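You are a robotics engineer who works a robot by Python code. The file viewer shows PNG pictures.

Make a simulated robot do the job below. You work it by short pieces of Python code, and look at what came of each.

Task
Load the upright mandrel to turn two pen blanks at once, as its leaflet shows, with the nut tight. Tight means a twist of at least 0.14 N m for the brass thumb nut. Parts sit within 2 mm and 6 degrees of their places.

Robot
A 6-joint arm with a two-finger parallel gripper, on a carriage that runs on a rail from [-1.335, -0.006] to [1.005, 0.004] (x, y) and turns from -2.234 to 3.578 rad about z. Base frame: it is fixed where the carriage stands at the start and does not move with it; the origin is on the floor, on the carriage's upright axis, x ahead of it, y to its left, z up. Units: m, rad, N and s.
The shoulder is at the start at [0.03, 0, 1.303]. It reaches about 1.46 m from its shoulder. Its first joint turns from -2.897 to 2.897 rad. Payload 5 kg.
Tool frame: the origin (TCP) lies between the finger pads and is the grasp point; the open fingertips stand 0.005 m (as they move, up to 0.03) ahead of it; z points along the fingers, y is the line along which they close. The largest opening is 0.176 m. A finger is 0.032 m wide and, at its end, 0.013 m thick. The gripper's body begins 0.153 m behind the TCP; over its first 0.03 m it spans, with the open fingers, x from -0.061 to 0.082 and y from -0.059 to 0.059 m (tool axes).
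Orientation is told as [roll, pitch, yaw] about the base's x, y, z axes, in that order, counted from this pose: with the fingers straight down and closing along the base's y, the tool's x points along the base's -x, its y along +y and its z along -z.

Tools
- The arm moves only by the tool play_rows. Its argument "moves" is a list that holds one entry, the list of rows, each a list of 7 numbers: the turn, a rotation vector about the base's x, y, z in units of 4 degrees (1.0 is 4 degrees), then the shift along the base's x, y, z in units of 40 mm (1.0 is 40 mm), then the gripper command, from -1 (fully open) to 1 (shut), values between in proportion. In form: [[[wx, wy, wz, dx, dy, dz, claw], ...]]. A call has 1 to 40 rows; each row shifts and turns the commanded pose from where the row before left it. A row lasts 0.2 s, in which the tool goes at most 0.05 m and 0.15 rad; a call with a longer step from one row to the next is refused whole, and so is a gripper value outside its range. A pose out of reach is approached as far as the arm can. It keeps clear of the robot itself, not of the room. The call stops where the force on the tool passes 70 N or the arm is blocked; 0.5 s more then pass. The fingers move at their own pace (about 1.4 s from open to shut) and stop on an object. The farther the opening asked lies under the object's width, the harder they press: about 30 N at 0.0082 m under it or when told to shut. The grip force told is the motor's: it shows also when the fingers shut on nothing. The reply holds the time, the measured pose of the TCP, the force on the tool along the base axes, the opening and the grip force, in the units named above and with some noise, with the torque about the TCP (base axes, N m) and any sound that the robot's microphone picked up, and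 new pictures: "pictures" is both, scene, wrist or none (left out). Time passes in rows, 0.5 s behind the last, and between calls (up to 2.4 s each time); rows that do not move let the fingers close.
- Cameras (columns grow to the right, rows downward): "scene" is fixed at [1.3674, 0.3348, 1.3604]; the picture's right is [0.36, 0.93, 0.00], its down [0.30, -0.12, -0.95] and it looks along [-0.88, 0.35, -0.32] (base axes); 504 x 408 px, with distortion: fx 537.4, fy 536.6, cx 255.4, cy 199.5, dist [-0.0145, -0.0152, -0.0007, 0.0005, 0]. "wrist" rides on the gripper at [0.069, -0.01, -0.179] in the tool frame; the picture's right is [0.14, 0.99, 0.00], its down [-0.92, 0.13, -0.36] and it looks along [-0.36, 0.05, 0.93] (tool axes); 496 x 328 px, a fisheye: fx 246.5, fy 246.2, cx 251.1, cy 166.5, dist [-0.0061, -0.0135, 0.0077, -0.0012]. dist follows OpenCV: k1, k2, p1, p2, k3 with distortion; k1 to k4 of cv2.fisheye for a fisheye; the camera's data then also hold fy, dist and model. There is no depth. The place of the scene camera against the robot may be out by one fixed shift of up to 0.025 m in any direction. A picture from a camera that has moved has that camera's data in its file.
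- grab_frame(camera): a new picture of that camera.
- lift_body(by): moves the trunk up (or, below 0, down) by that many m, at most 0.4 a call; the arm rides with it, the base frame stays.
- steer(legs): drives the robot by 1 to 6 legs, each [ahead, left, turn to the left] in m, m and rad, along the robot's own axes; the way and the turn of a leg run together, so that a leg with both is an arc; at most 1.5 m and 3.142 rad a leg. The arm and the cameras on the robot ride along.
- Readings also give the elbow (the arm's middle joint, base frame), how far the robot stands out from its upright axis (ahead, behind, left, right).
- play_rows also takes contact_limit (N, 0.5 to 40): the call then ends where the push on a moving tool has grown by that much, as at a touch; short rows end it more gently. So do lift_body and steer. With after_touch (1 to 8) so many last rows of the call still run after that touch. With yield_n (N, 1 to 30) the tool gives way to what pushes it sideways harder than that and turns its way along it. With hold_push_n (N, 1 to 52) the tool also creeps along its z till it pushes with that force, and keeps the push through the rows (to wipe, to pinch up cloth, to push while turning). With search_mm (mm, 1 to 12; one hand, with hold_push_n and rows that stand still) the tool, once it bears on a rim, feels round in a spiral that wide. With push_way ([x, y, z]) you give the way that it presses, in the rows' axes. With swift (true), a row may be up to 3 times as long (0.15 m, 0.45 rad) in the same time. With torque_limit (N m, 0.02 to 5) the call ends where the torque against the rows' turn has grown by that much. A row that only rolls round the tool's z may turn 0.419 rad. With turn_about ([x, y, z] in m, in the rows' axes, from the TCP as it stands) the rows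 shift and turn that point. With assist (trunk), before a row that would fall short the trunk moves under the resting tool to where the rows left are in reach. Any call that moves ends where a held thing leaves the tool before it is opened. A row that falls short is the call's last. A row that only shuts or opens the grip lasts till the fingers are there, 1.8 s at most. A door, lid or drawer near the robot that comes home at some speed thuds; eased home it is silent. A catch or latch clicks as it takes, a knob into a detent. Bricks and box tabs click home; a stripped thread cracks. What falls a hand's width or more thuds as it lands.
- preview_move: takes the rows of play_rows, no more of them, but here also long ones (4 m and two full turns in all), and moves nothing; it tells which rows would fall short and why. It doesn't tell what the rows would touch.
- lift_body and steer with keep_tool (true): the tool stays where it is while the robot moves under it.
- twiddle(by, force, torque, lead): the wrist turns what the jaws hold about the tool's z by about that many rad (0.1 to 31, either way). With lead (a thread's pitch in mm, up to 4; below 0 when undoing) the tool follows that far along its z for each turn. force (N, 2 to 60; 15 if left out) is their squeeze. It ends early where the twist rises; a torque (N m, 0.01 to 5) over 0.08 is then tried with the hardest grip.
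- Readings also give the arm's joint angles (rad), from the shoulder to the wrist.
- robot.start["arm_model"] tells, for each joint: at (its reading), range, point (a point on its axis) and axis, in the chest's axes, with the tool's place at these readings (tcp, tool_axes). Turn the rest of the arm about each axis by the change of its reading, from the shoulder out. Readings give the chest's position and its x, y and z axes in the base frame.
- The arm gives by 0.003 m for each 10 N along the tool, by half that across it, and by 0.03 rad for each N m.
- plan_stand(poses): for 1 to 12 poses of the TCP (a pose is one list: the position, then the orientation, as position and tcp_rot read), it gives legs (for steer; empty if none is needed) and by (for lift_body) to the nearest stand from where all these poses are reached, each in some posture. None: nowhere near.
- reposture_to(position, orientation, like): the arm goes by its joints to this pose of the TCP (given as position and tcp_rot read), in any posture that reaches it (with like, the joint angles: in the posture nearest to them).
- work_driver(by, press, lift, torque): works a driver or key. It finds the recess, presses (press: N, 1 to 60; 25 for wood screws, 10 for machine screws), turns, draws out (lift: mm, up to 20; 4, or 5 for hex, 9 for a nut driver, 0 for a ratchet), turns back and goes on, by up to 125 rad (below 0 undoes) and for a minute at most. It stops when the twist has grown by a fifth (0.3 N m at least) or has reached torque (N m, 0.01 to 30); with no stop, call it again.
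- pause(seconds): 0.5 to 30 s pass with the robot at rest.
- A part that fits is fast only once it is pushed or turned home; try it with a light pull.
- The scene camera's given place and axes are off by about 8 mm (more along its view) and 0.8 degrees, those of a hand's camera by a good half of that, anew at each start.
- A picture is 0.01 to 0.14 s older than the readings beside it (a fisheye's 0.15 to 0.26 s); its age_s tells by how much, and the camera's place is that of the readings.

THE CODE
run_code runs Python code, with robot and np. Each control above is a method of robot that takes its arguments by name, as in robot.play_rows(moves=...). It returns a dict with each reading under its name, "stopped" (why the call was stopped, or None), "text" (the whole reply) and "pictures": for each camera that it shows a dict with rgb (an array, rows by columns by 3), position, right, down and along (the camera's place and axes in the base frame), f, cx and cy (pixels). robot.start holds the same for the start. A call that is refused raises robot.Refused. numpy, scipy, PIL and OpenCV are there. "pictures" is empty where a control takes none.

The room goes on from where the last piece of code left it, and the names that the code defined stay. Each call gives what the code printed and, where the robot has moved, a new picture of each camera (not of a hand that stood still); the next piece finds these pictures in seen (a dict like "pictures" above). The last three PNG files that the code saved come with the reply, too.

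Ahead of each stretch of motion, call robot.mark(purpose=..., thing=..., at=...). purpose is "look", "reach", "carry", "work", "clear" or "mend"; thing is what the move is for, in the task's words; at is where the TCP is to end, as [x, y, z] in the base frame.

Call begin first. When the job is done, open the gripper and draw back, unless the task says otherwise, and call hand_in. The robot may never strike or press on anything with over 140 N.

Request:
begin()

```text
The code runs in /workdir/runs/start0.
t: 0.0
position: [0.4652, 0.4432, 1.3217]
tcp_rot: [0.001, -0.001, -0.001]
ft_force: [-1.3, -0.7, 0.2]
moment: [0.02, 0.0, 0.01]
width: 0.1763
grip_force: 0.1
joint angles: [-0.796, 0.286, 0.0, 1.962, 0.0, 0.895, 0.796]
elbow: [0.1874, 0.1602, 1.9159]
trunk travel left (down, up): [-0.27, 0.08]
robot x, y, heading: [0.0006, -0.0038, 0.004]
stands out: [1.235, 1.566, 0.564, 0.247]
chest position: [0.0007, -0.0004, 1.3024]
chest axes: [[1.0, 0.0, 0.0], [0.0, 1.0, 0.0], [0.0, 0.0, 1.0]]
at 0 s; pictures: scene, wrist
```

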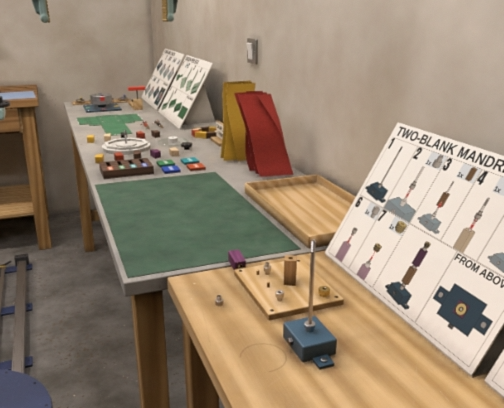

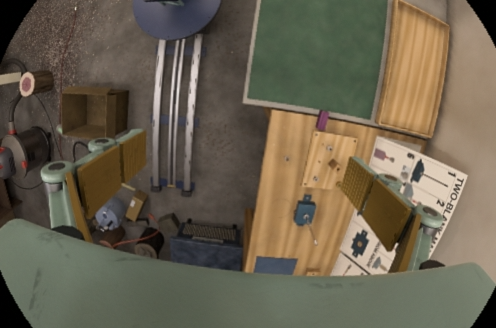

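```python
import cv2, json
from PIL import Image
s=robot.start
for k,v in s.items():
    if k!='pictures': print(k, v)
for c,p in s['pictures'].items():
    print(c,{k:v for k,v in p.items() if k!='rgb'})
def crop(p,box,sc,name):
    im=Image.fromarray(p['rgb'] if isinstance(p,dict) else np.clip(p,0,255).astype(np.uint8)).crop(box)
    im=im.resize((int(im.width*sc),int(im.height*sc)),Image.LANCZOS); im.save(name)
crop(s['pictures']['scene'],(314,110,504,400),5,'a.png')
crop(s['pictures']['scene'],(190,220,370,390),6,'b.png')
crop(s['pictures']['wrist'],(240,90,480,290),5,'c.png')
```

```text
stopped None
text t: 0.0
position: [0.4652, 0.4432, 1.3217]
tcp_rot: [0.001, -0.001, -0.001]
ft_force: [-1.3, -0.7, 0.2]
moment: [0.02, 0.0, 0.01]
width: 0.1763
grip_force: 0.1
joint angles: [-0.796, 0.286, 0.0, 1.962, 0.0, 0.895, 0.796]
elbow: [0.1874, 0.1602, 1.9159]
trunk travel left (down, up): [-0.27, 0.08]
robot x, y, heading: [0.0006, -0.0038, 0.004]
stands out: [1.235, 1.566, 0.564, 0.247]
chest position: [0.0007, -0.0004, 1.3024]
chest axes: [[1.0, 0.0, 0.0], [0.0, 1.0, 0.0], [0.0, 0.0, 1.0]]
t 0.0
position [0.4652, 0.4432, 1.3217]
tcp_rot [0.001, -0.001, -0.001]
ft_force [-1.3, -0.7, 0.2]
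moment [0.02, 0.0, 0.01]
width 0.1763
grip_force 0.1
joint angles [-0.796, 0.286, 0.0, 1.962, 0.0, 0.895, 0.796]
elbow [0.1874, 0.1602, 1.9159]
trunk travel left (down, up) [-0.27, 0.08]
robot x, y, heading [0.0006, -0.0038, 0.004]
stands out [1.235, 1.566, 0.564, 0.247]
chest position [0.0007, -0.0004, 1.3024]
chest axes [[1.0, 0.0, 0.0], [0.0, 1.0, 0.0], [0.0, 0.0, 1.0]]
arm_model {'at': [-0.79517, 0.28554, 0.0, 1.96105, 0.0, 0.89483, 0.79517], 'range': [[-2.86234, 2.86234], [-1.46608, 2.05949], [0.0, 0.0], [0.03491, 2.56563], [-2.86234, 2.86234], [-2.00713, 2.00713], [-3.00197, 3.00197]], 'point': [[0.03, 0.0, -0.178], [0.03, 0.0, 0.0], [0.0684, 0.0392, 0.187], [0.1884, 0.1615, 0.6106], [0.2903, 0.2655, 0.5516], [0.465, 0.4437, 0.3515], [0.465, 0.4437, 0.2815]], 'axis': [[0.0, 0.0, -1.0], [-0.714, 0.7001, 0.0], [0.0, 0.0, 0.0], [-0.714, 0.7001, 0.0], [0.5462, 0.5571, -0.6255], [-0.714, 0.7001, 0.0], [0.0002, 0.0002, -1.0]], 'slides': [False, False, False, False, False, False, False], 'tcp': [0.4651, 0.4437, 0.0185], 'tool_axes': [[-1.0, -0.0001, -0.0002], [-0.0001, 1.0, 0.0002], [0.0002, 0.0002, -1.0]]}
scene {'position': array([1.3674, 0.3348, 1.3604]), 'right': array([0.3647, 0.9311, 0.    ]), 'down': array([ 0.2986, -0.1169, -0.9472]), 'along': array([-0.882 ,  0.3454, -0.3207]), 'f': 537.4, 'cx': 255.4, 'cy': 199.5, 'fy': 536.6, 'dist': array([-0.0145, -0.0152, -0.0007,  0.0005,  0.    ]), 'model': 'radial', 'age_s': 0.03}
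wrist {'position': array([0.396 , 0.4334, 1.502 ]), 'right': array([-1.374e-01,  9.905e-01,  4.000e-04]), 'down': array([0.9228, 0.1278, 0.3635]), 'along': array([ 0.36  ,  0.0504, -0.9316]), 'f': 246.5, 'cx': 251.1, 'cy': 166.5, 'fy': 246.2, 'dist': array([-0.0061, -0.0135,  0.0077, -0.0012]), 'model': 'fisheye', 'age_s': 0.21}
at 0 s; pictures: a.png, b.png, c.png
```

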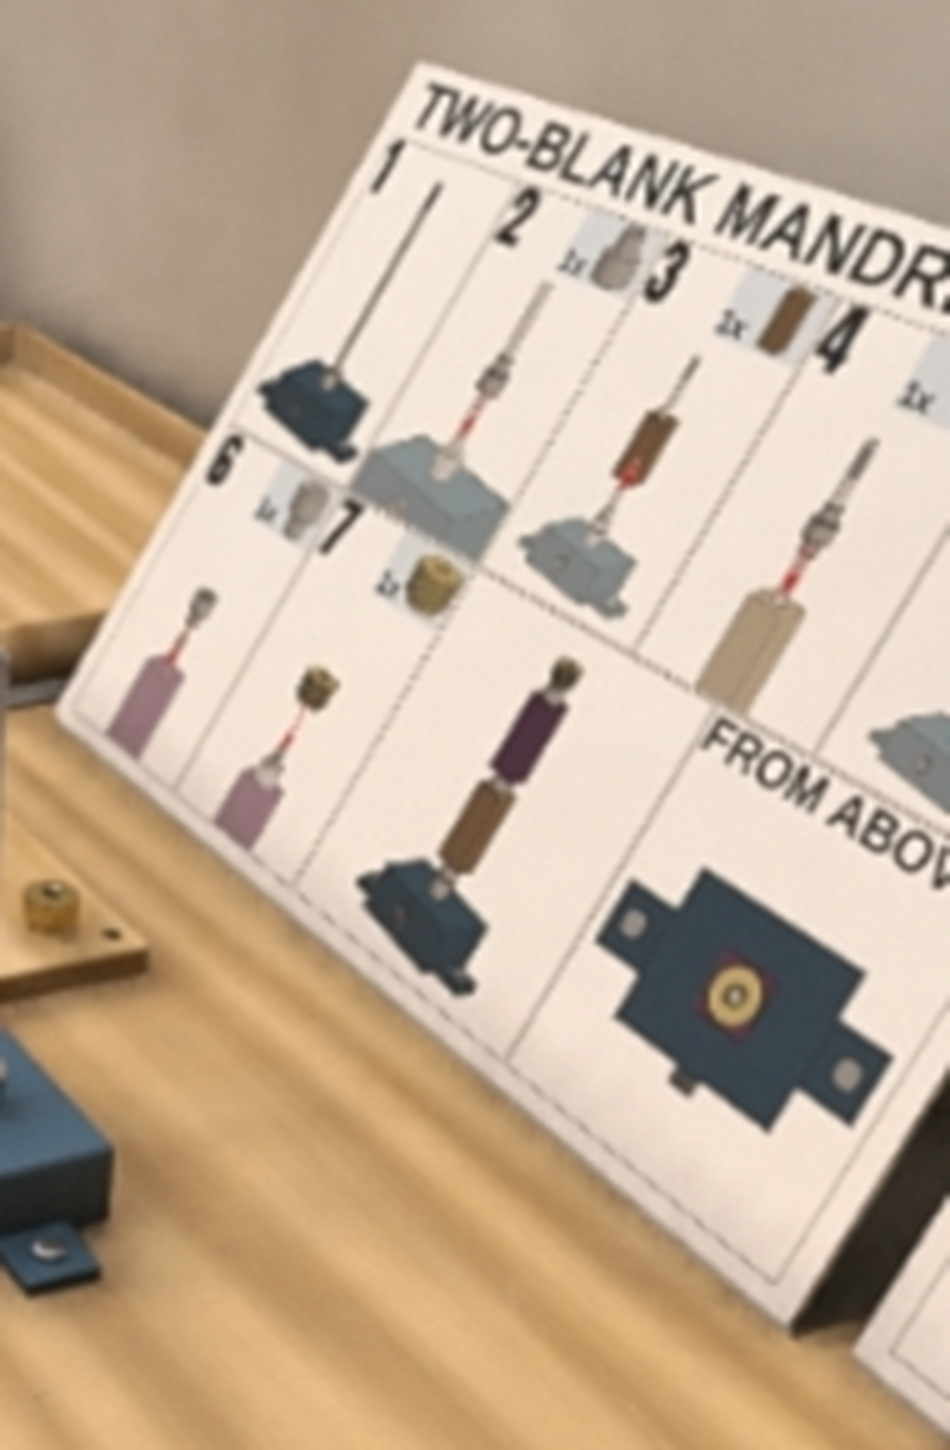

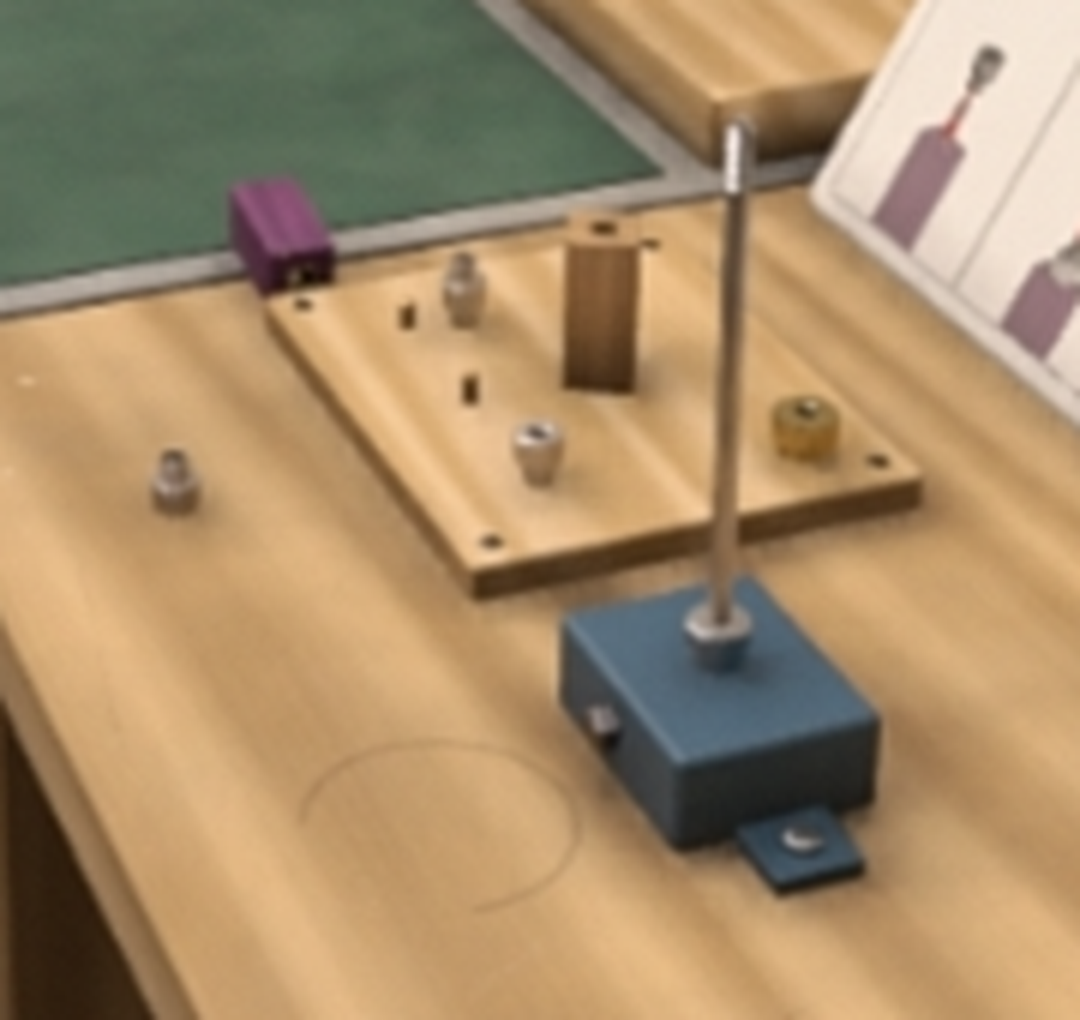

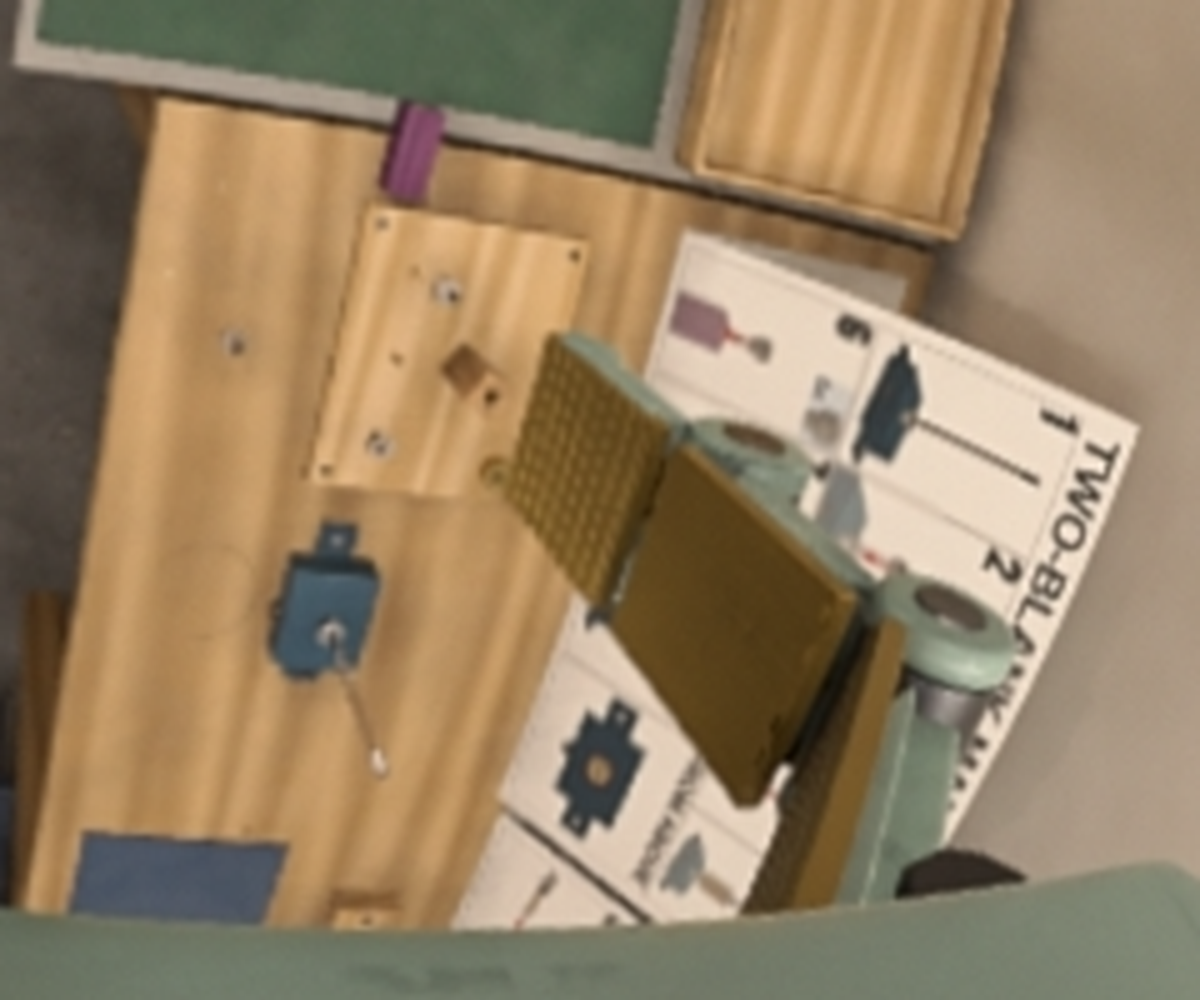

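```python
from scipy.spatial.transform import Rotation as Rot
from scipy.optimize import least_squares
np.set_printoptions(precision=4,suppress=True,linewidth=150)
def camR(p):
    R=np.array([p['right'],p['down'],p['along']]).T
    u,_,vt=np.linalg.svd(R); return u@vt
def Kmat(p): return np.array([[p['f'],0,p['cx']],[0,p['fy'],p['cy']],[0,0,1.]])
def rayc(p,uv):
    uv=np.array(uv,float).reshape(-1,1,2)
    if p['model']=='fisheye': n=cv2.fisheye.undistortPoints(uv,Kmat(p),np.array(p['dist'],float))
    else: n=cv2.undistortPoints(uv,Kmat(p),np.array(p['dist'],float))
    n=n.reshape(-1,2); d=np.c_[n,np.ones(len(n))]; return d/np.linalg.norm(d,axis=1)[:,None]
def ray(p,uv): return (rayc(p,uv)@camR(p).T)
def projc(p,c):
    c=np.array(c,float).reshape(-1,3)
    if p['model']=='fisheye':
        r=np.hypot(c[:,0],c[:,1])+1e-12; th=np.arctan2(r,c[:,2]); k=p['dist']
        td=th*(1+k[0]*th**2+k[1]*th**4+k[2]*th**6+k[3]*th**8)
        return np.c_[p['f']*td*c[:,0]/r+p['cx'],p['fy']*td*c[:,1]/r+p['cy']]
    x=c[:,0]/c[:,2];y=c[:,1]/c[:,2];k1,k2,p1,p2,k3=p['dist'];r2=x*x+y*y
    g=1+k1*r2+k2*r2**2+k3*r2**3
    return np.c_[p['f']*(x*g+2*p1*x*y+p2*(r2+2*x*x))+p['cx'],p['fy']*(y*g+p1*(r2+2*y*y)+2*p2*x*y)+p['cy']]
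def proj(p,X):
    X=np.array(X,float).reshape(-1,3); return projc(p,(X-p['position'])@camR(p))
def onz(p,uv,z):
    d=ray(p,uv); o=np.array(p['position']); return (o+d*((z-o[2])/d[:,2])[:,None]).squeeze()
def tri(obs):
    A=np.zeros((3,3));b=np.zeros(3)
    for p,uv in obs:
        d=ray(p,uv)[0];M=np.eye(3)-np.outer(d,d);A+=M;b+=M@p['position']
    X=np.linalg.solve(A,b); return X,[ (proj(p,X)[0]-uv).round(1) for p,uv in obs]
def grab(cam,n=8):
    fs=[robot.grab_frame(camera=cam) for i in range(n)]
    ps=[f['pictures'][cam] for f in fs]
    p=dict(ps[-1]); p['avg']=np.mean([q['rgb'].astype(float) for q in ps],0); p['rgb']=p['avg'].round().astype(np.uint8)
    for k in ('position','right','down','along'): p[k]=np.mean([q[k] for q in ps],0)
    p['last']=fs[-1]
    return p
S0=grab('scene',12);W0=grab('wrist',12)
print(S0['last']['text'])
def sb(x,y): return (190+x/6-0.5,220+y/6-0.5)
def wb(x,y): return (240+x/5-0.5,90+y/5-0.5)
pts={'tip':((738,124),(380,768)),'collar':((718,622),(331,633)),'b1':((175,455),(233,343)),'b2':((463,258),(448,292)),'b3':((538,432),(378,443)),
'brown':((603,228),(490,396)),'nut':((806,408),(494,471)),'h1':((303,304),(381,223)),'h2':((490,541),(326,470)),'h3':((650,244),(574,256))}
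for k,(a,b) in pts.items(): print(k,*tri([(S0,sb(*a)),(W0,wb(*b))]))
crop(S0,(200,235,345,345),8,'b.png')
crop(S0,(384,140,504,270),9,'a.png')
```

```text
taken
tip [0.7477 0.65   1.0577] [array([-8.9,  5.6]), array([5.1, 3.1])]
collar [0.7503 0.6497 0.9281] [array([-7.5,  3.8]), array([3.9, 2. ])]
b1 [0.591  0.5612 0.9131] [array([-6.1,  2. ]), array([3.9, 1.5])]
b2 [0.5439 0.6654 0.9323] [array([-7.1,  3.3]), array([5.1, 2.4])]
b3 [0.6343 0.651  0.9216] [array([-7.5,  3.5]), array([4.6, 2.2])]
brown [0.5879 0.6919 0.9562] [array([-7. ,  3.8]), array([4.8, 2.5])]
nut [0.6458 0.7269 0.9174] [array([-8.5,  4.8]), array([5.1, 2.8])]
h1 [0.5173 0.6256 0.9138] [array([-5.8,  2.3]), array([4.2, 1.7])]
h2 [0.6589 0.6284 0.9067] [array([-6.5,  2.9]), array([3.8, 1.7])]
h3 [0.5187 0.7408 0.9118] [array([-6.8,  3.8]), array([4.9, 2.5])]
at 0 s; pictures: b.png, a.png
```

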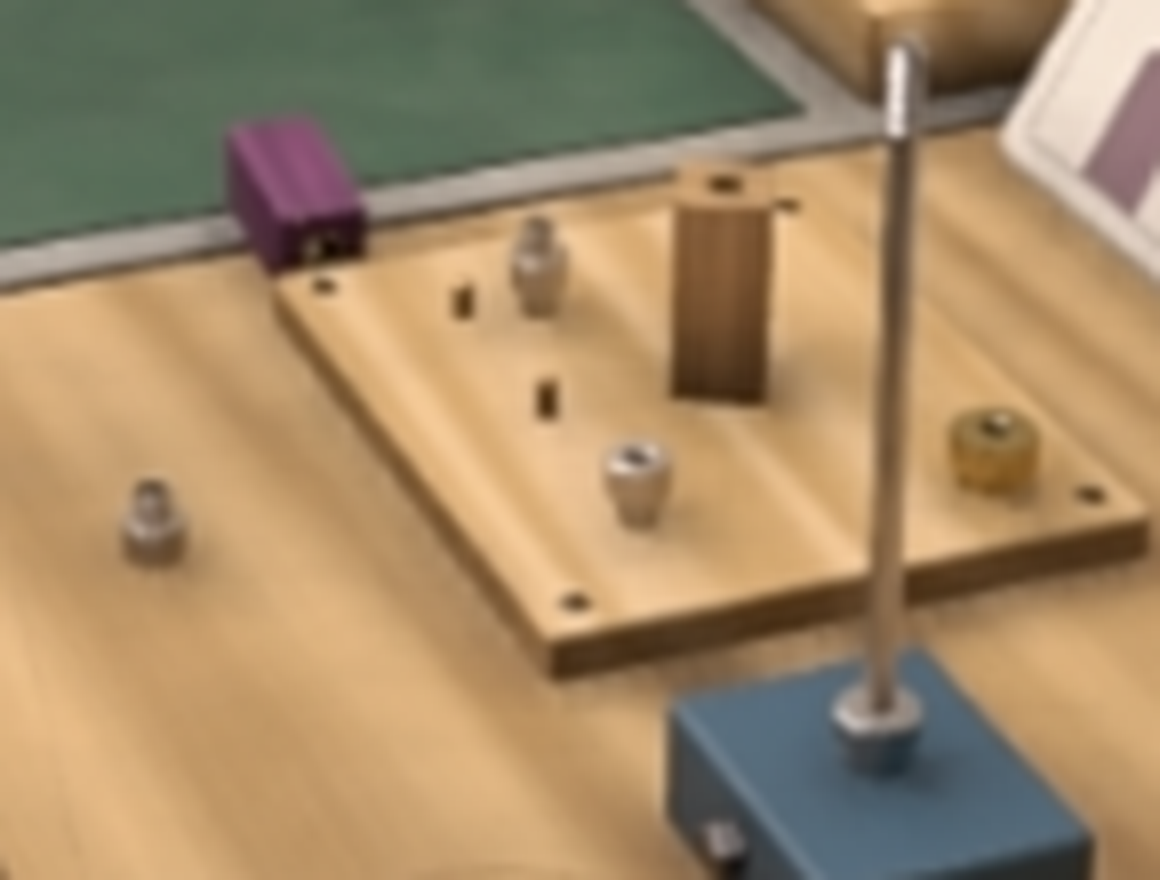

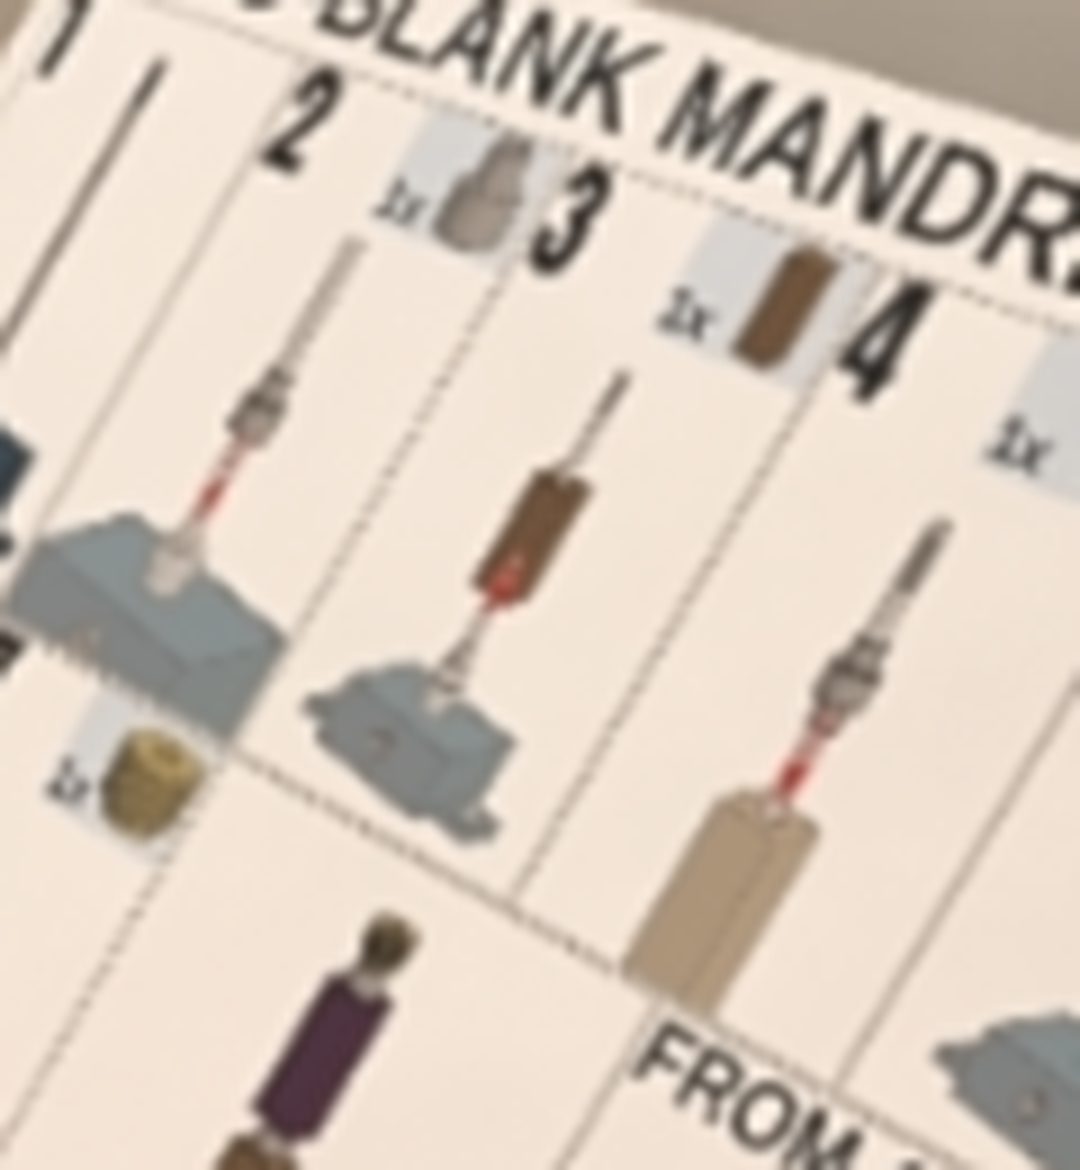

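```python
R0=np.diag([-1.,1,-1])
def Rt(rpy): return Rot.from_euler('xyz',rpy).as_matrix()@R0
def rpy_of(R): return Rot.from_matrix(R@R0.T).as_euler('xyz')
def claw_of(w): return float(np.clip(1-2*w/0.176,-1,1))
cur={'pos':np.array(s['position']),'R':Rt(s['tcp_rot']),'claw':-1.0,'r':s}
LOG=[]
def upd(r,show=True):
    cur['pos']=np.array(r['position']);cur['R']=Rt(r['tcp_rot']);cur['r']=r;LOG.append(r)
    if show:
        print('\n'.join(l for l in r['text'].split('\n') if not l.startswith(('elbow','trunk','robot x','stands','chest axes'))))
    return r
def rows_path(way,vmax=0.04,wmax=0.12,nmin=2,start=None,ease=True):
    """way: list of (pos,R,claw); smooth-timed rows along the polyline (corners lightly rounded)"""
    st=start or (cur['pos'],cur['R'],cur['claw'])
    P=[st]
    for w in way:
        P.append((np.array(w[0],float),P[-1][1] if w[1] is None else w[1],P[-1][2] if w[2] is None else w[2]))
    L=[max(np.linalg.norm(b[0]-a[0])/vmax,Rot.from_matrix(b[1]@a[1].T).magnitude()/wmax,1e-3) for a,b in zip(P,P[1:])]
    T=np.r_[0,np.cumsum(L)]
    n=max(nmin,int(np.ceil(T[-1]+(2 if ease else 0))))
    v=np.ones(n)
    if ease:
        i=np.arange(n); v=np.minimum(1,np.minimum((i+1)/3,(n-i)/3))
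    u=np.r_[0,np.cumsum(v)]/v.sum()*T[-1]
    def at(t):
        k=min(np.searchsorted(T,t,side='right')-1,len(L)-1);f=(t-T[k])/L[k];a,b=P[k],P[k+1]
        return a[0]+f*(b[0]-a[0]),Rot.from_rotvec(f*Rot.from_matrix(b[1]@a[1].T).as_rotvec()).as_matrix()@a[1],a[2]+f*(b[2]-a[2])
    Q=[at(t) for t in u]
    return [[*map(float,Rot.from_matrix(b[1]@a[1].T).as_rotvec()/np.radians(4)),*map(float,(b[0]-a[0])/0.04),float(np.clip(b[2],-1,1))] for a,b in zip(Q,Q[1:])]
def play(rows,show=True,**kw):
    r=robot.play_rows(moves=[rows],**kw);cur['claw']=rows[-1][6];return upd(r,show)
def still(n,claw=None): return [[0,0,0,0,0,0,cur['claw'] if claw is None else claw] for _ in range(n)]
# nominal wrist camera in tool frame
Rtc=cur['R'].T@camR(W0); ttc=cur['R'].T@(W0['position']-cur['pos']); print(Rtc,ttc)
def wcam(pos,R):
    p=dict(W0);C=R@Rtc;p['position']=np.array(pos)+R@ttc;p['right'],p['down'],p['along']=C.T;return p
bl=onz(S0,(325,253),0.895);br=onz(S0,(473,376),0.895);tl=tri([(S0,(398,122)),(W0,wb(1140,425))])[0]
print(bl,br,tl)
tr=tl+br-bl
for pos,yaw in [((0.55,0.52,1.17),1.0),((0.55,0.52,1.17),1.57),((0.52,0.49,1.25),0.6),((0.52,0.49,1.25),-0.6),((0.59,0.56,1.05),1.57)]:
    print(pos,yaw,proj(wcam(pos,Rt([0,0,yaw])),[bl,br,tl,tr,2*br-bl,2*tr-tl,(0.748,0.65,1.06)]).round().tolist())
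```

```text
[[ 0.1384 -0.923  -0.359 ]
 [ 0.9904  0.1291  0.0498]
 [ 0.0004 -0.3624  0.932 ]] [ 0.069  -0.0097 -0.1804]
[0.4651 0.8442 0.895 ] [0.9014 0.8381 0.895 ] [0.4955 0.9607 1.1498]
(0.55, 0.52, 1.17) 1.0 [[341.0, 226.0], [183.0, 278.0], [371.0, 342.0], [183.0, 378.0], [91.0, 295.0], [84.0, 366.0], [174.0, 257.0]]
(0.55, 0.52, 1.17) 1.57 [[268.0, 253.0], [101.0, 223.0], [248.0, 369.0], [58.0, 318.0], [7.0, 192.0], [-31.0, 258.0], [112.0, 202.0]]
(0.52, 0.49, 1.25) 0.6 [[365.0, 188.0], [251.0, 279.0], [421.0, 279.0], [275.0, 364.0], [178.0, 325.0], [189.0, 388.0], [234.0, 260.0]]
(0.52, 0.49, 1.25) -0.6 [[378.0, 27.0], [418.0, 182.0], [493.0, 18.0], [503.0, 215.0], [422.0, 271.0], [476.0, 303.0], [381.0, 195.0]]
(0.59, 0.56, 1.05) 1.57 [[294.0, 279.0], [88.0, 242.0], [274.0, 417.0], [41.0, 356.0], [-14.0, 200.0], [-54.0, 275.0], [88.0, 230.0]]
at 0 s; pictures: none, as the robot has not moved
```

```python
robot.mark(purpose="reach",thing="bottom bushing",at=[0.59,0.56,0.93])
r=play(rows_path([((0.545,0.52,1.235),Rt([0,0,-0.3]),claw_of(0.04))],nmin=6))
W1=grab('wrist',10)
crop(W1,(0,0,496,328),2.5,'a.png')
crop(W1,(330,40,496,300),5,'b.png')
```

```text
t: 1.7
position: [0.5453, 0.52, 1.2357]
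tcp_rot: [-0.004, 0.001, -0.303]
ft_force: [-0.2, -0.1, -0.2]
moment: [0.02, -0.05, 0.01]
width: 0.0399
grip_force: 0.2
joint angles: [-0.791, 0.506, 0.0, 1.798, -0.002, 0.841, 1.094]
joints allow a turn about the tool's z of: [1.92, -4.014]
chest position: [0.0005, -0.0005, 1.3024]
at 2 s; pictures: scene, wrist, a.png, b.png
```

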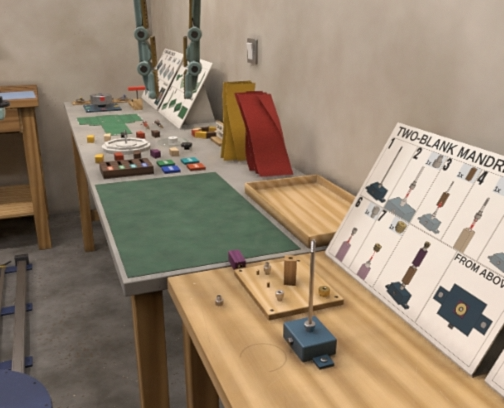

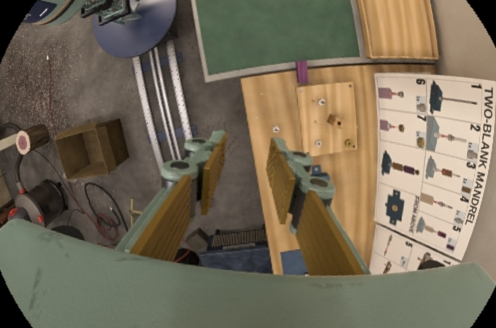

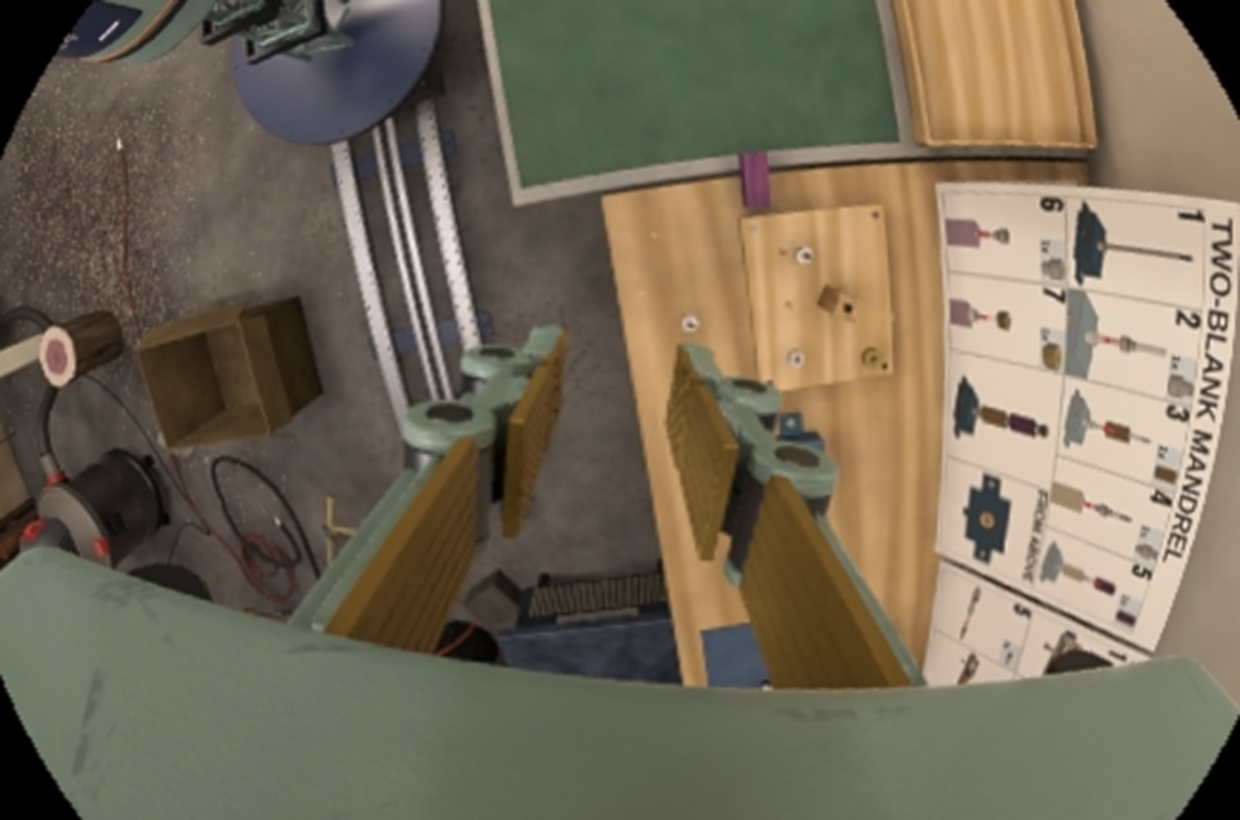

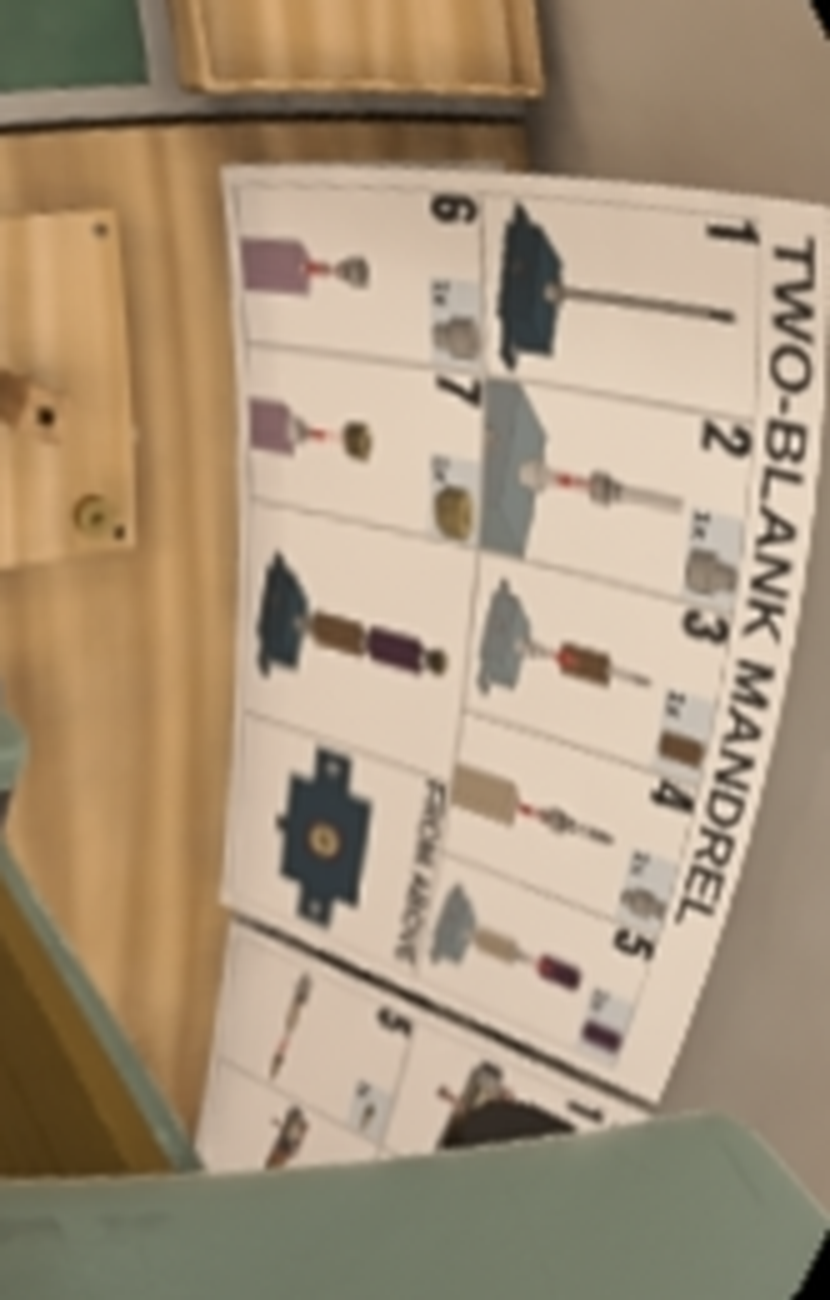

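```python
from PIL import ImageDraw
def gcrop(p,box,sc,name,marks=None,step=10,gain=1):
    a=p['avg'] if 'avg' in p else p['rgb']
    im=Image.fromarray(np.clip(a*float(gain),0,255).round().astype(np.uint8)).crop(box)
    im=im.resize((int(im.width*sc),int(im.height*sc)),Image.BICUBIC);d=ImageDraw.Draw(im)
    for x in range(-(-box[0]//step)*step,box[2],step):
        X=(x-box[0]+.5)*sc;d.line([X,0,X,8],fill=(0,255,255));d.text((X+2,8),str(x),fill=(0,255,255))
    for y in range(-(-box[1]//step)*step,box[3],step):
        Y=(y-box[1]+.5)*sc;d.line([0,Y,8,Y],fill=(0,255,255));d.text((10,Y-4),str(y),fill=(0,255,255))
    if marks is not None:
        for u,v in np.array(marks).reshape(-1,2):
            X=(u-box[0]+.5)*sc;Y=(v-box[1]+.5)*sc;d.ellipse([X-1.2,Y-1.2,X+1.2,Y+1.2],fill=(0,255,0))
    if name: im.save(name)
    return im
def px(box,sc,x,y): return (box[0]+x/sc-.5,box[1]+y/sc-.5)
gcrop(W1,(255,50,375,170),9,'a.png')
gcrop(W0,(270,100,390,250),8,'b.png')
S1=grab('scene',8)
gcrop(S1,(120,20,220,110),9,'c.png',marks=proj(S1,[cur['pos']]))
```

```text
at 2 s; pictures: a.png, b.png, c.png
```

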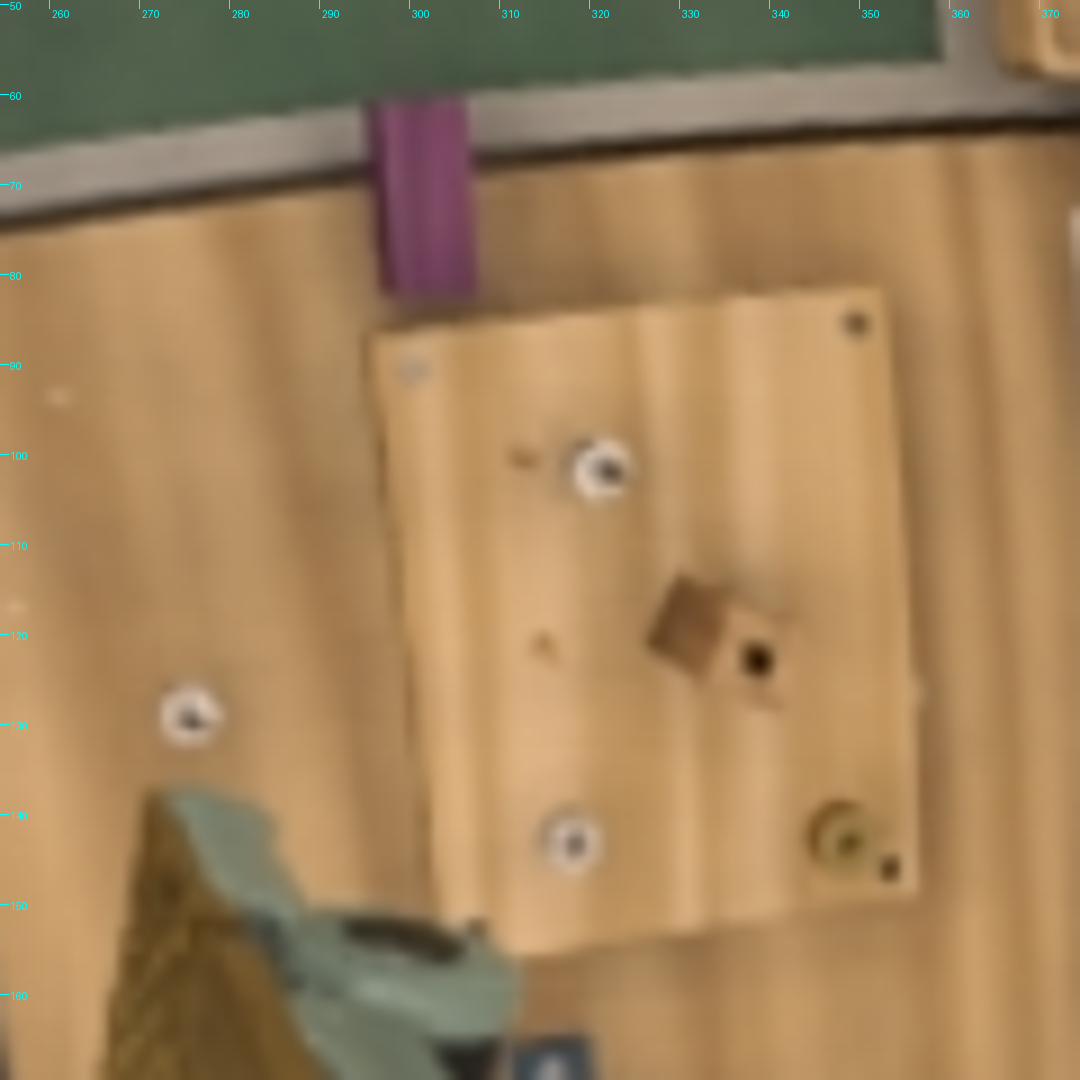

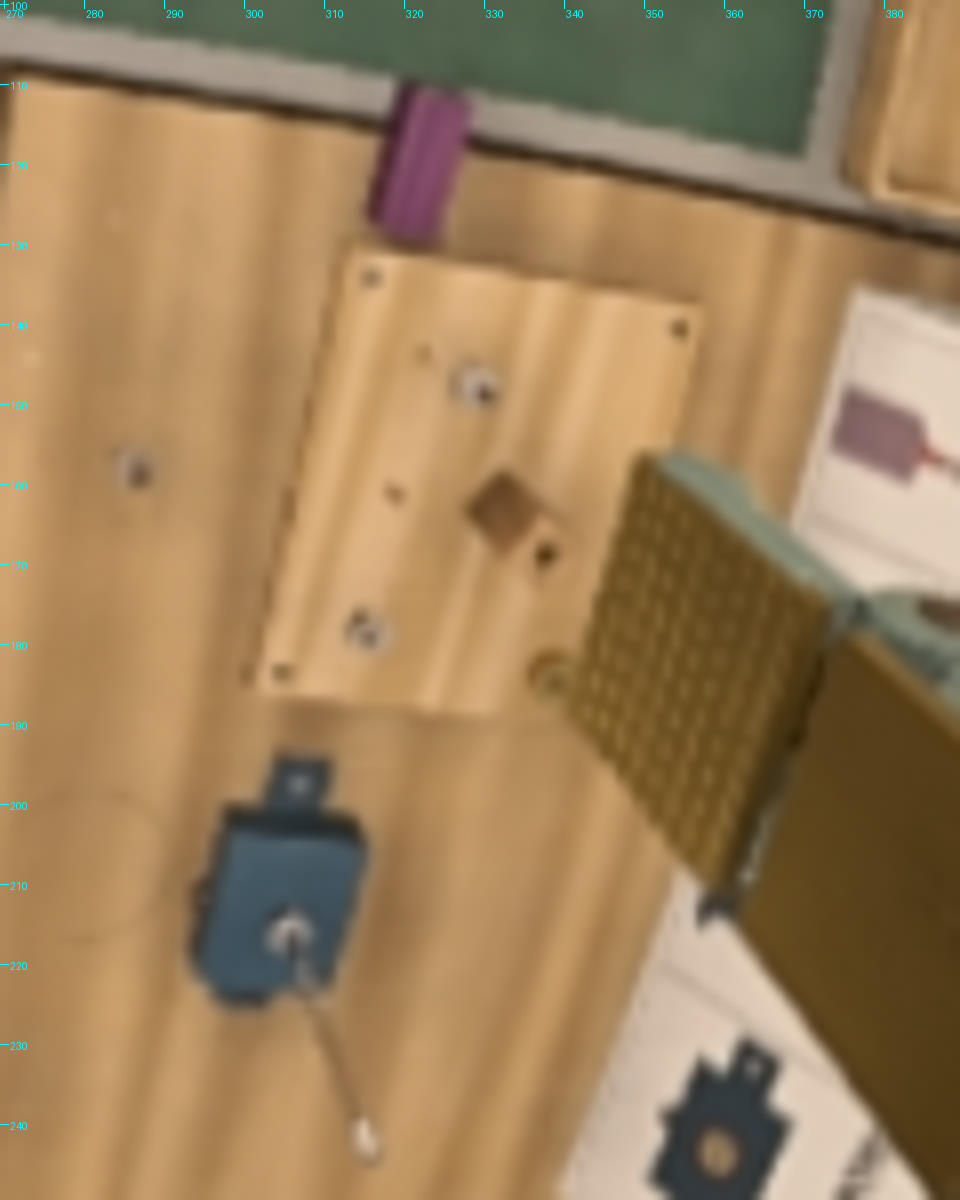

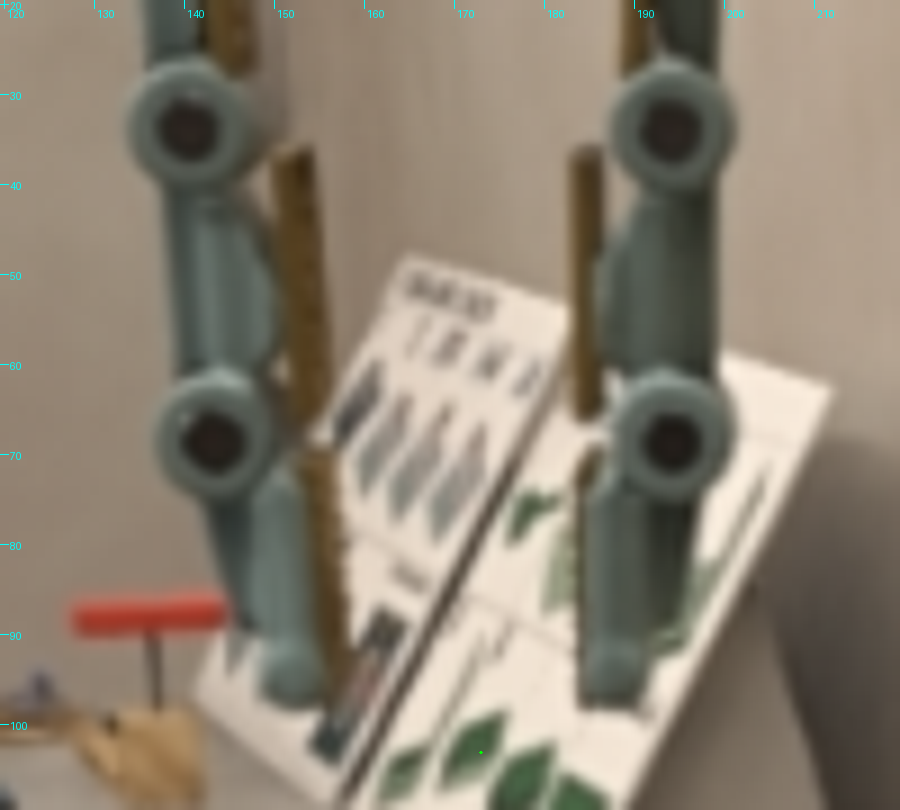

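```python
for i in range(5):
    f=robot.grab_frame(camera='wrist');p=f['pictures']['wrist'];print(p['position'],p['right'],p['along'])
print(f.keys())
print(W1['position'],wcam(cur['pos'],cur['R'])['position'],Rot.from_matrix(camR(W1)@camR(wcam(cur['pos'],cur['R'])).T).as_rotvec())
print(W0['position'],s['pictures']['wrist']['position'],W0['along'],s['pictures']['wrist']['along'])
```

```text
[0.4782 0.5324 1.415 ] [ 0.1645  0.9863 -0.0041] [ 0.3544 -0.063  -0.933 ]
[0.4782 0.5324 1.415 ] [ 0.1645  0.9863 -0.0041] [ 0.3544 -0.063  -0.933 ]
[0.4782 0.5324 1.415 ] [ 0.1645  0.9863 -0.0041] [ 0.3544 -0.063  -0.933 ]
[0.4782 0.5324 1.415 ] [ 0.1645  0.9863 -0.0041] [ 0.3544 -0.063  -0.933 ]
[0.4782 0.5324 1.415 ] [ 0.1645  0.9863 -0.0041] [ 0.3544 -0.063  -0.933 ]
dict_keys(['stopped', 'text', 'taken', 'pictures'])
[0.4782 0.5324 1.415 ] [0.4769 0.532  1.4162] [ 0.0003  0.0011 -0.0011]
[0.396  0.4334 1.502 ] [0.396  0.4334 1.502 ] [ 0.36    0.0504 -0.9316] [ 0.36    0.0504 -0.9316]
at 2 s; pictures: none, as the robot has not moved
```

```python
VIEW={'W0':W0,'W1':W1,'S':S0}
OBS={}
def add(view,box,sc,**kw):
    for k,(x,y) in kw.items(): OBS[(view,k)]=np.array(px(box,sc,x,y))
add('W1',(255,50),9,b1=(192,719),b2=(609,471),b3=(574,844),brown=(758,660),nut=(850,841),h1=(414,371),h3=(855,324),h4=(890,868),spot=(59,397),p1=(526,460),p2=(546,646))
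add('W0',(270,100),8,b1=(139,473),b2=(484,391),b3=(369,631),brown=(545,553),nut=(553,679),h1=(372,277),h2=(282,672),h3=(680,329),spot=(31,356),p1=(425,354),p2=(396,494),collar=(290,934),tip=(368,1150),sc1=(299,784))
add('S',(200,235),8,b1=(151,486),b2=(538,222),b3=(637,456),brown=(725,184),nut=(994,427),h1=(324,286),h2=(574,602),h3=(788,205),h4=(1090,495),p1=(463,286),p2=(547,381),collar=(879,708),tip=(906,45))
add('S',(190,220),6,spot=(26,380))
def corr(p,c):
    q=dict(p);C=camR(p)
    if p['model']=='fisheye':
        q['position']=p['position']+C@c[3:6];C=C@Rot.from_rotvec(c[:3]).as_matrix()
    else:
        q['position']=p['position']+c[9:12];C=C@Rot.from_rotvec(c[6:9]).as_matrix()
    q['right'],q['down'],q['along']=C.T;return q
CAL=np.zeros(12);PT={}
EXTRA=[]
def BA(verbose=True):
    global CAL,PT,COV
    names=sorted({k for v,k in OBS if sum(kk==k for _,kk in OBS)>=2})
    X0=np.array([tri([(corr(VIEW[v],CAL),OBS[(v,k)]) for v,kk in OBS if kk==k])[0] for k in names])
    byv={v:[k for vv,k in OBS if vv==v and k in names] for v in VIEW}
    def f(x):
        c=x[:12];X=dict(zip(names,x[12:].reshape(-1,3)));r=[]
        for v,ks in byv.items():
            if ks: r.append(((proj(corr(VIEW[v],c),[X[k] for k in ks])-np.array([OBS[(v,k)] for k in ks]))/0.25).ravel())
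        r+= [c[:3]/0.006,c[3:6]/0.004,c[6:9]/0.012,c[9:]/0.015]
        r.append(np.array([X[h][2]-X['h1'][2] for h in('h2','h3','h4')])/0.0002)
        r.append((X['tip']-X['collar'])[:2]/0.0003)
        for e in EXTRA: r.append(np.ravel(e(c,X)))
        return np.concatenate(r)
    o=least_squares(f,np.r_[CAL,X0.ravel()],loss='soft_l1',f_scale=2,x_scale=0.001)
    CAL=o.x[:12];PT=dict(zip(names,o.x[12:].reshape(-1,3)));COV=np.linalg.inv(o.jac.T@o.jac);sd=np.sqrt(np.diag(COV))
    print('cal',CAL,'\nsd ',sd[:12],'rms',np.sqrt(np.mean(o.fun**2)))
    if verbose:
        for i,k in enumerate(names): print(k,PT[k],(sd[12+3*i:15+3*i]*1000).round(1),{v:round(float(np.linalg.norm(proj(corr(VIEW[v],CAL),PT[k])[0]-OBS[(v,k)])),1) for v,kk in OBS if kk==k})
BA()
PAIRS=[(s,W0),(r,W1)]
```

```text
cal [-0.0062  0.0036  0.0009 -0.0017  0.0057  0.0002 -0.0152 -0.0056 -0.0033  0.0344 -0.002  -0.0372] 
sd  [0.0047 0.0036 0.005  0.0033 0.0043 0.0039 0.0041 0.0057 0.0033 0.0113 0.0052 0.0062] rms 8.354124396507084
b1 [0.6179 0.5662 0.858 ] [ 2.4  3.7 10.5] {'W1': 0.3, 'W0': 0.2, 'S': 0.1}
b2 [0.5649 0.6777 0.8771] [ 3.1  5.2 10.2] {'W1': 0.1, 'W0': 0.1, 'S': 0.1}
b3 [0.6627 0.6606 0.8699] [ 2.6  4.9 10.3] {'W1': 0.1, 'W0': 0.3, 'S': 0.1}
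brown [0.6115 0.704  0.9035] [2.9 5.6 9.8] {'W1': 0.1, 'W0': 0.2, 'S': 0.1}
collar [0.7845 0.6569 0.8815] [ 3.   5.  10.3] {'W0': 0.4, 'S': 0.1}
h1 [0.5362 0.6351 0.8546] [ 3.2  4.7 10.6] {'W1': 0.0, 'W0': 0.2, 'S': 0.1}
h2 [0.6888 0.6356 0.8546] [ 2.5  4.6 10.6] {'W0': 0.2, 'S': 0.1}
h3 [0.5358 0.7568 0.8546] [ 3.6  6.4 10.6] {'W1': 0.1, 'W0': 0.2, 'S': 0.1}
h4 [0.6882 0.7567 0.8546] [ 2.9  6.3 10.6] {'W1': 0.2, 'S': 0.1}
nut [0.6741 0.7399 0.8671] [ 2.8  6.1 10.4] {'W1': 0.2, 'W0': 0.4, 'S': 0.1}
p1 [0.5611 0.66   0.8616] [ 3.1  5.  10.5] {'W1': 0.3, 'W0': 0.8, 'S': 0.3}
p2 [0.6113 0.6606 0.8619] [ 2.7  5.  10.4] {'W1': 0.3, 'W0': 0.1, 'S': 0.3}
spot [0.5721 0.5357 0.8648] [ 5.3  3.6 10.6] {'W1': 19.1, 'W0': 6.1, 'S': 0.1}
tip [0.7844 0.6569 1.0163] [3.  5.  8.5] {'W0': 0.3, 'S': 0.1}
at 2 s; pictures: none, as the robot has not moved
```

```python
for v in ('W0','W1','S'): OBS.pop((v,'spot'))
BA(False);print(PT['b1'])
robot.mark(purpose="reach",thing="bottom bushing",at=[0.618,0.566,0.88])
r=play(rows_path([((0.60,0.56,1.07),Rt([0,0,-0.3]),None)]))
W2=grab('wrist',10);S2=grab('scene',8);PAIRS.append((r,W2))
VIEW['W2']=W2
gcrop(W2,(230,0,430,170),6,'a.png',marks=proj(corr(W2,CAL),list(PT.values())))
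```

```text
cal [-0.0093  0.003   0.0019 -0.0034  0.0056  0.0002 -0.015  -0.0053 -0.0035  0.026  -0.003  -0.0344] 
sd  [0.005  0.0037 0.0051 0.0034 0.0043 0.0039 0.0041 0.0057 0.0033 0.0109 0.0053 0.0062] rms 0.7239872901771139
[0.6176 0.5632 0.8658]
t: 3.9
position: [0.5986, 0.5608, 1.0686]
tcp_rot: [0.001, 0.002, -0.294]
ft_force: [1.3, 0.2, -1.6]
moment: [0.01, -0.03, -0.02]
width: 0.0399
grip_force: 0.1
joint angles: [-0.777, 0.752, 0.0, 1.733, 0.005, 0.656, 1.066]
joints allow a turn about the tool's z of: [1.92, -4.014]
chest position: [0.0006, -0.0004, 1.3024]
at 4 s; pictures: scene, wrist, a.png
```

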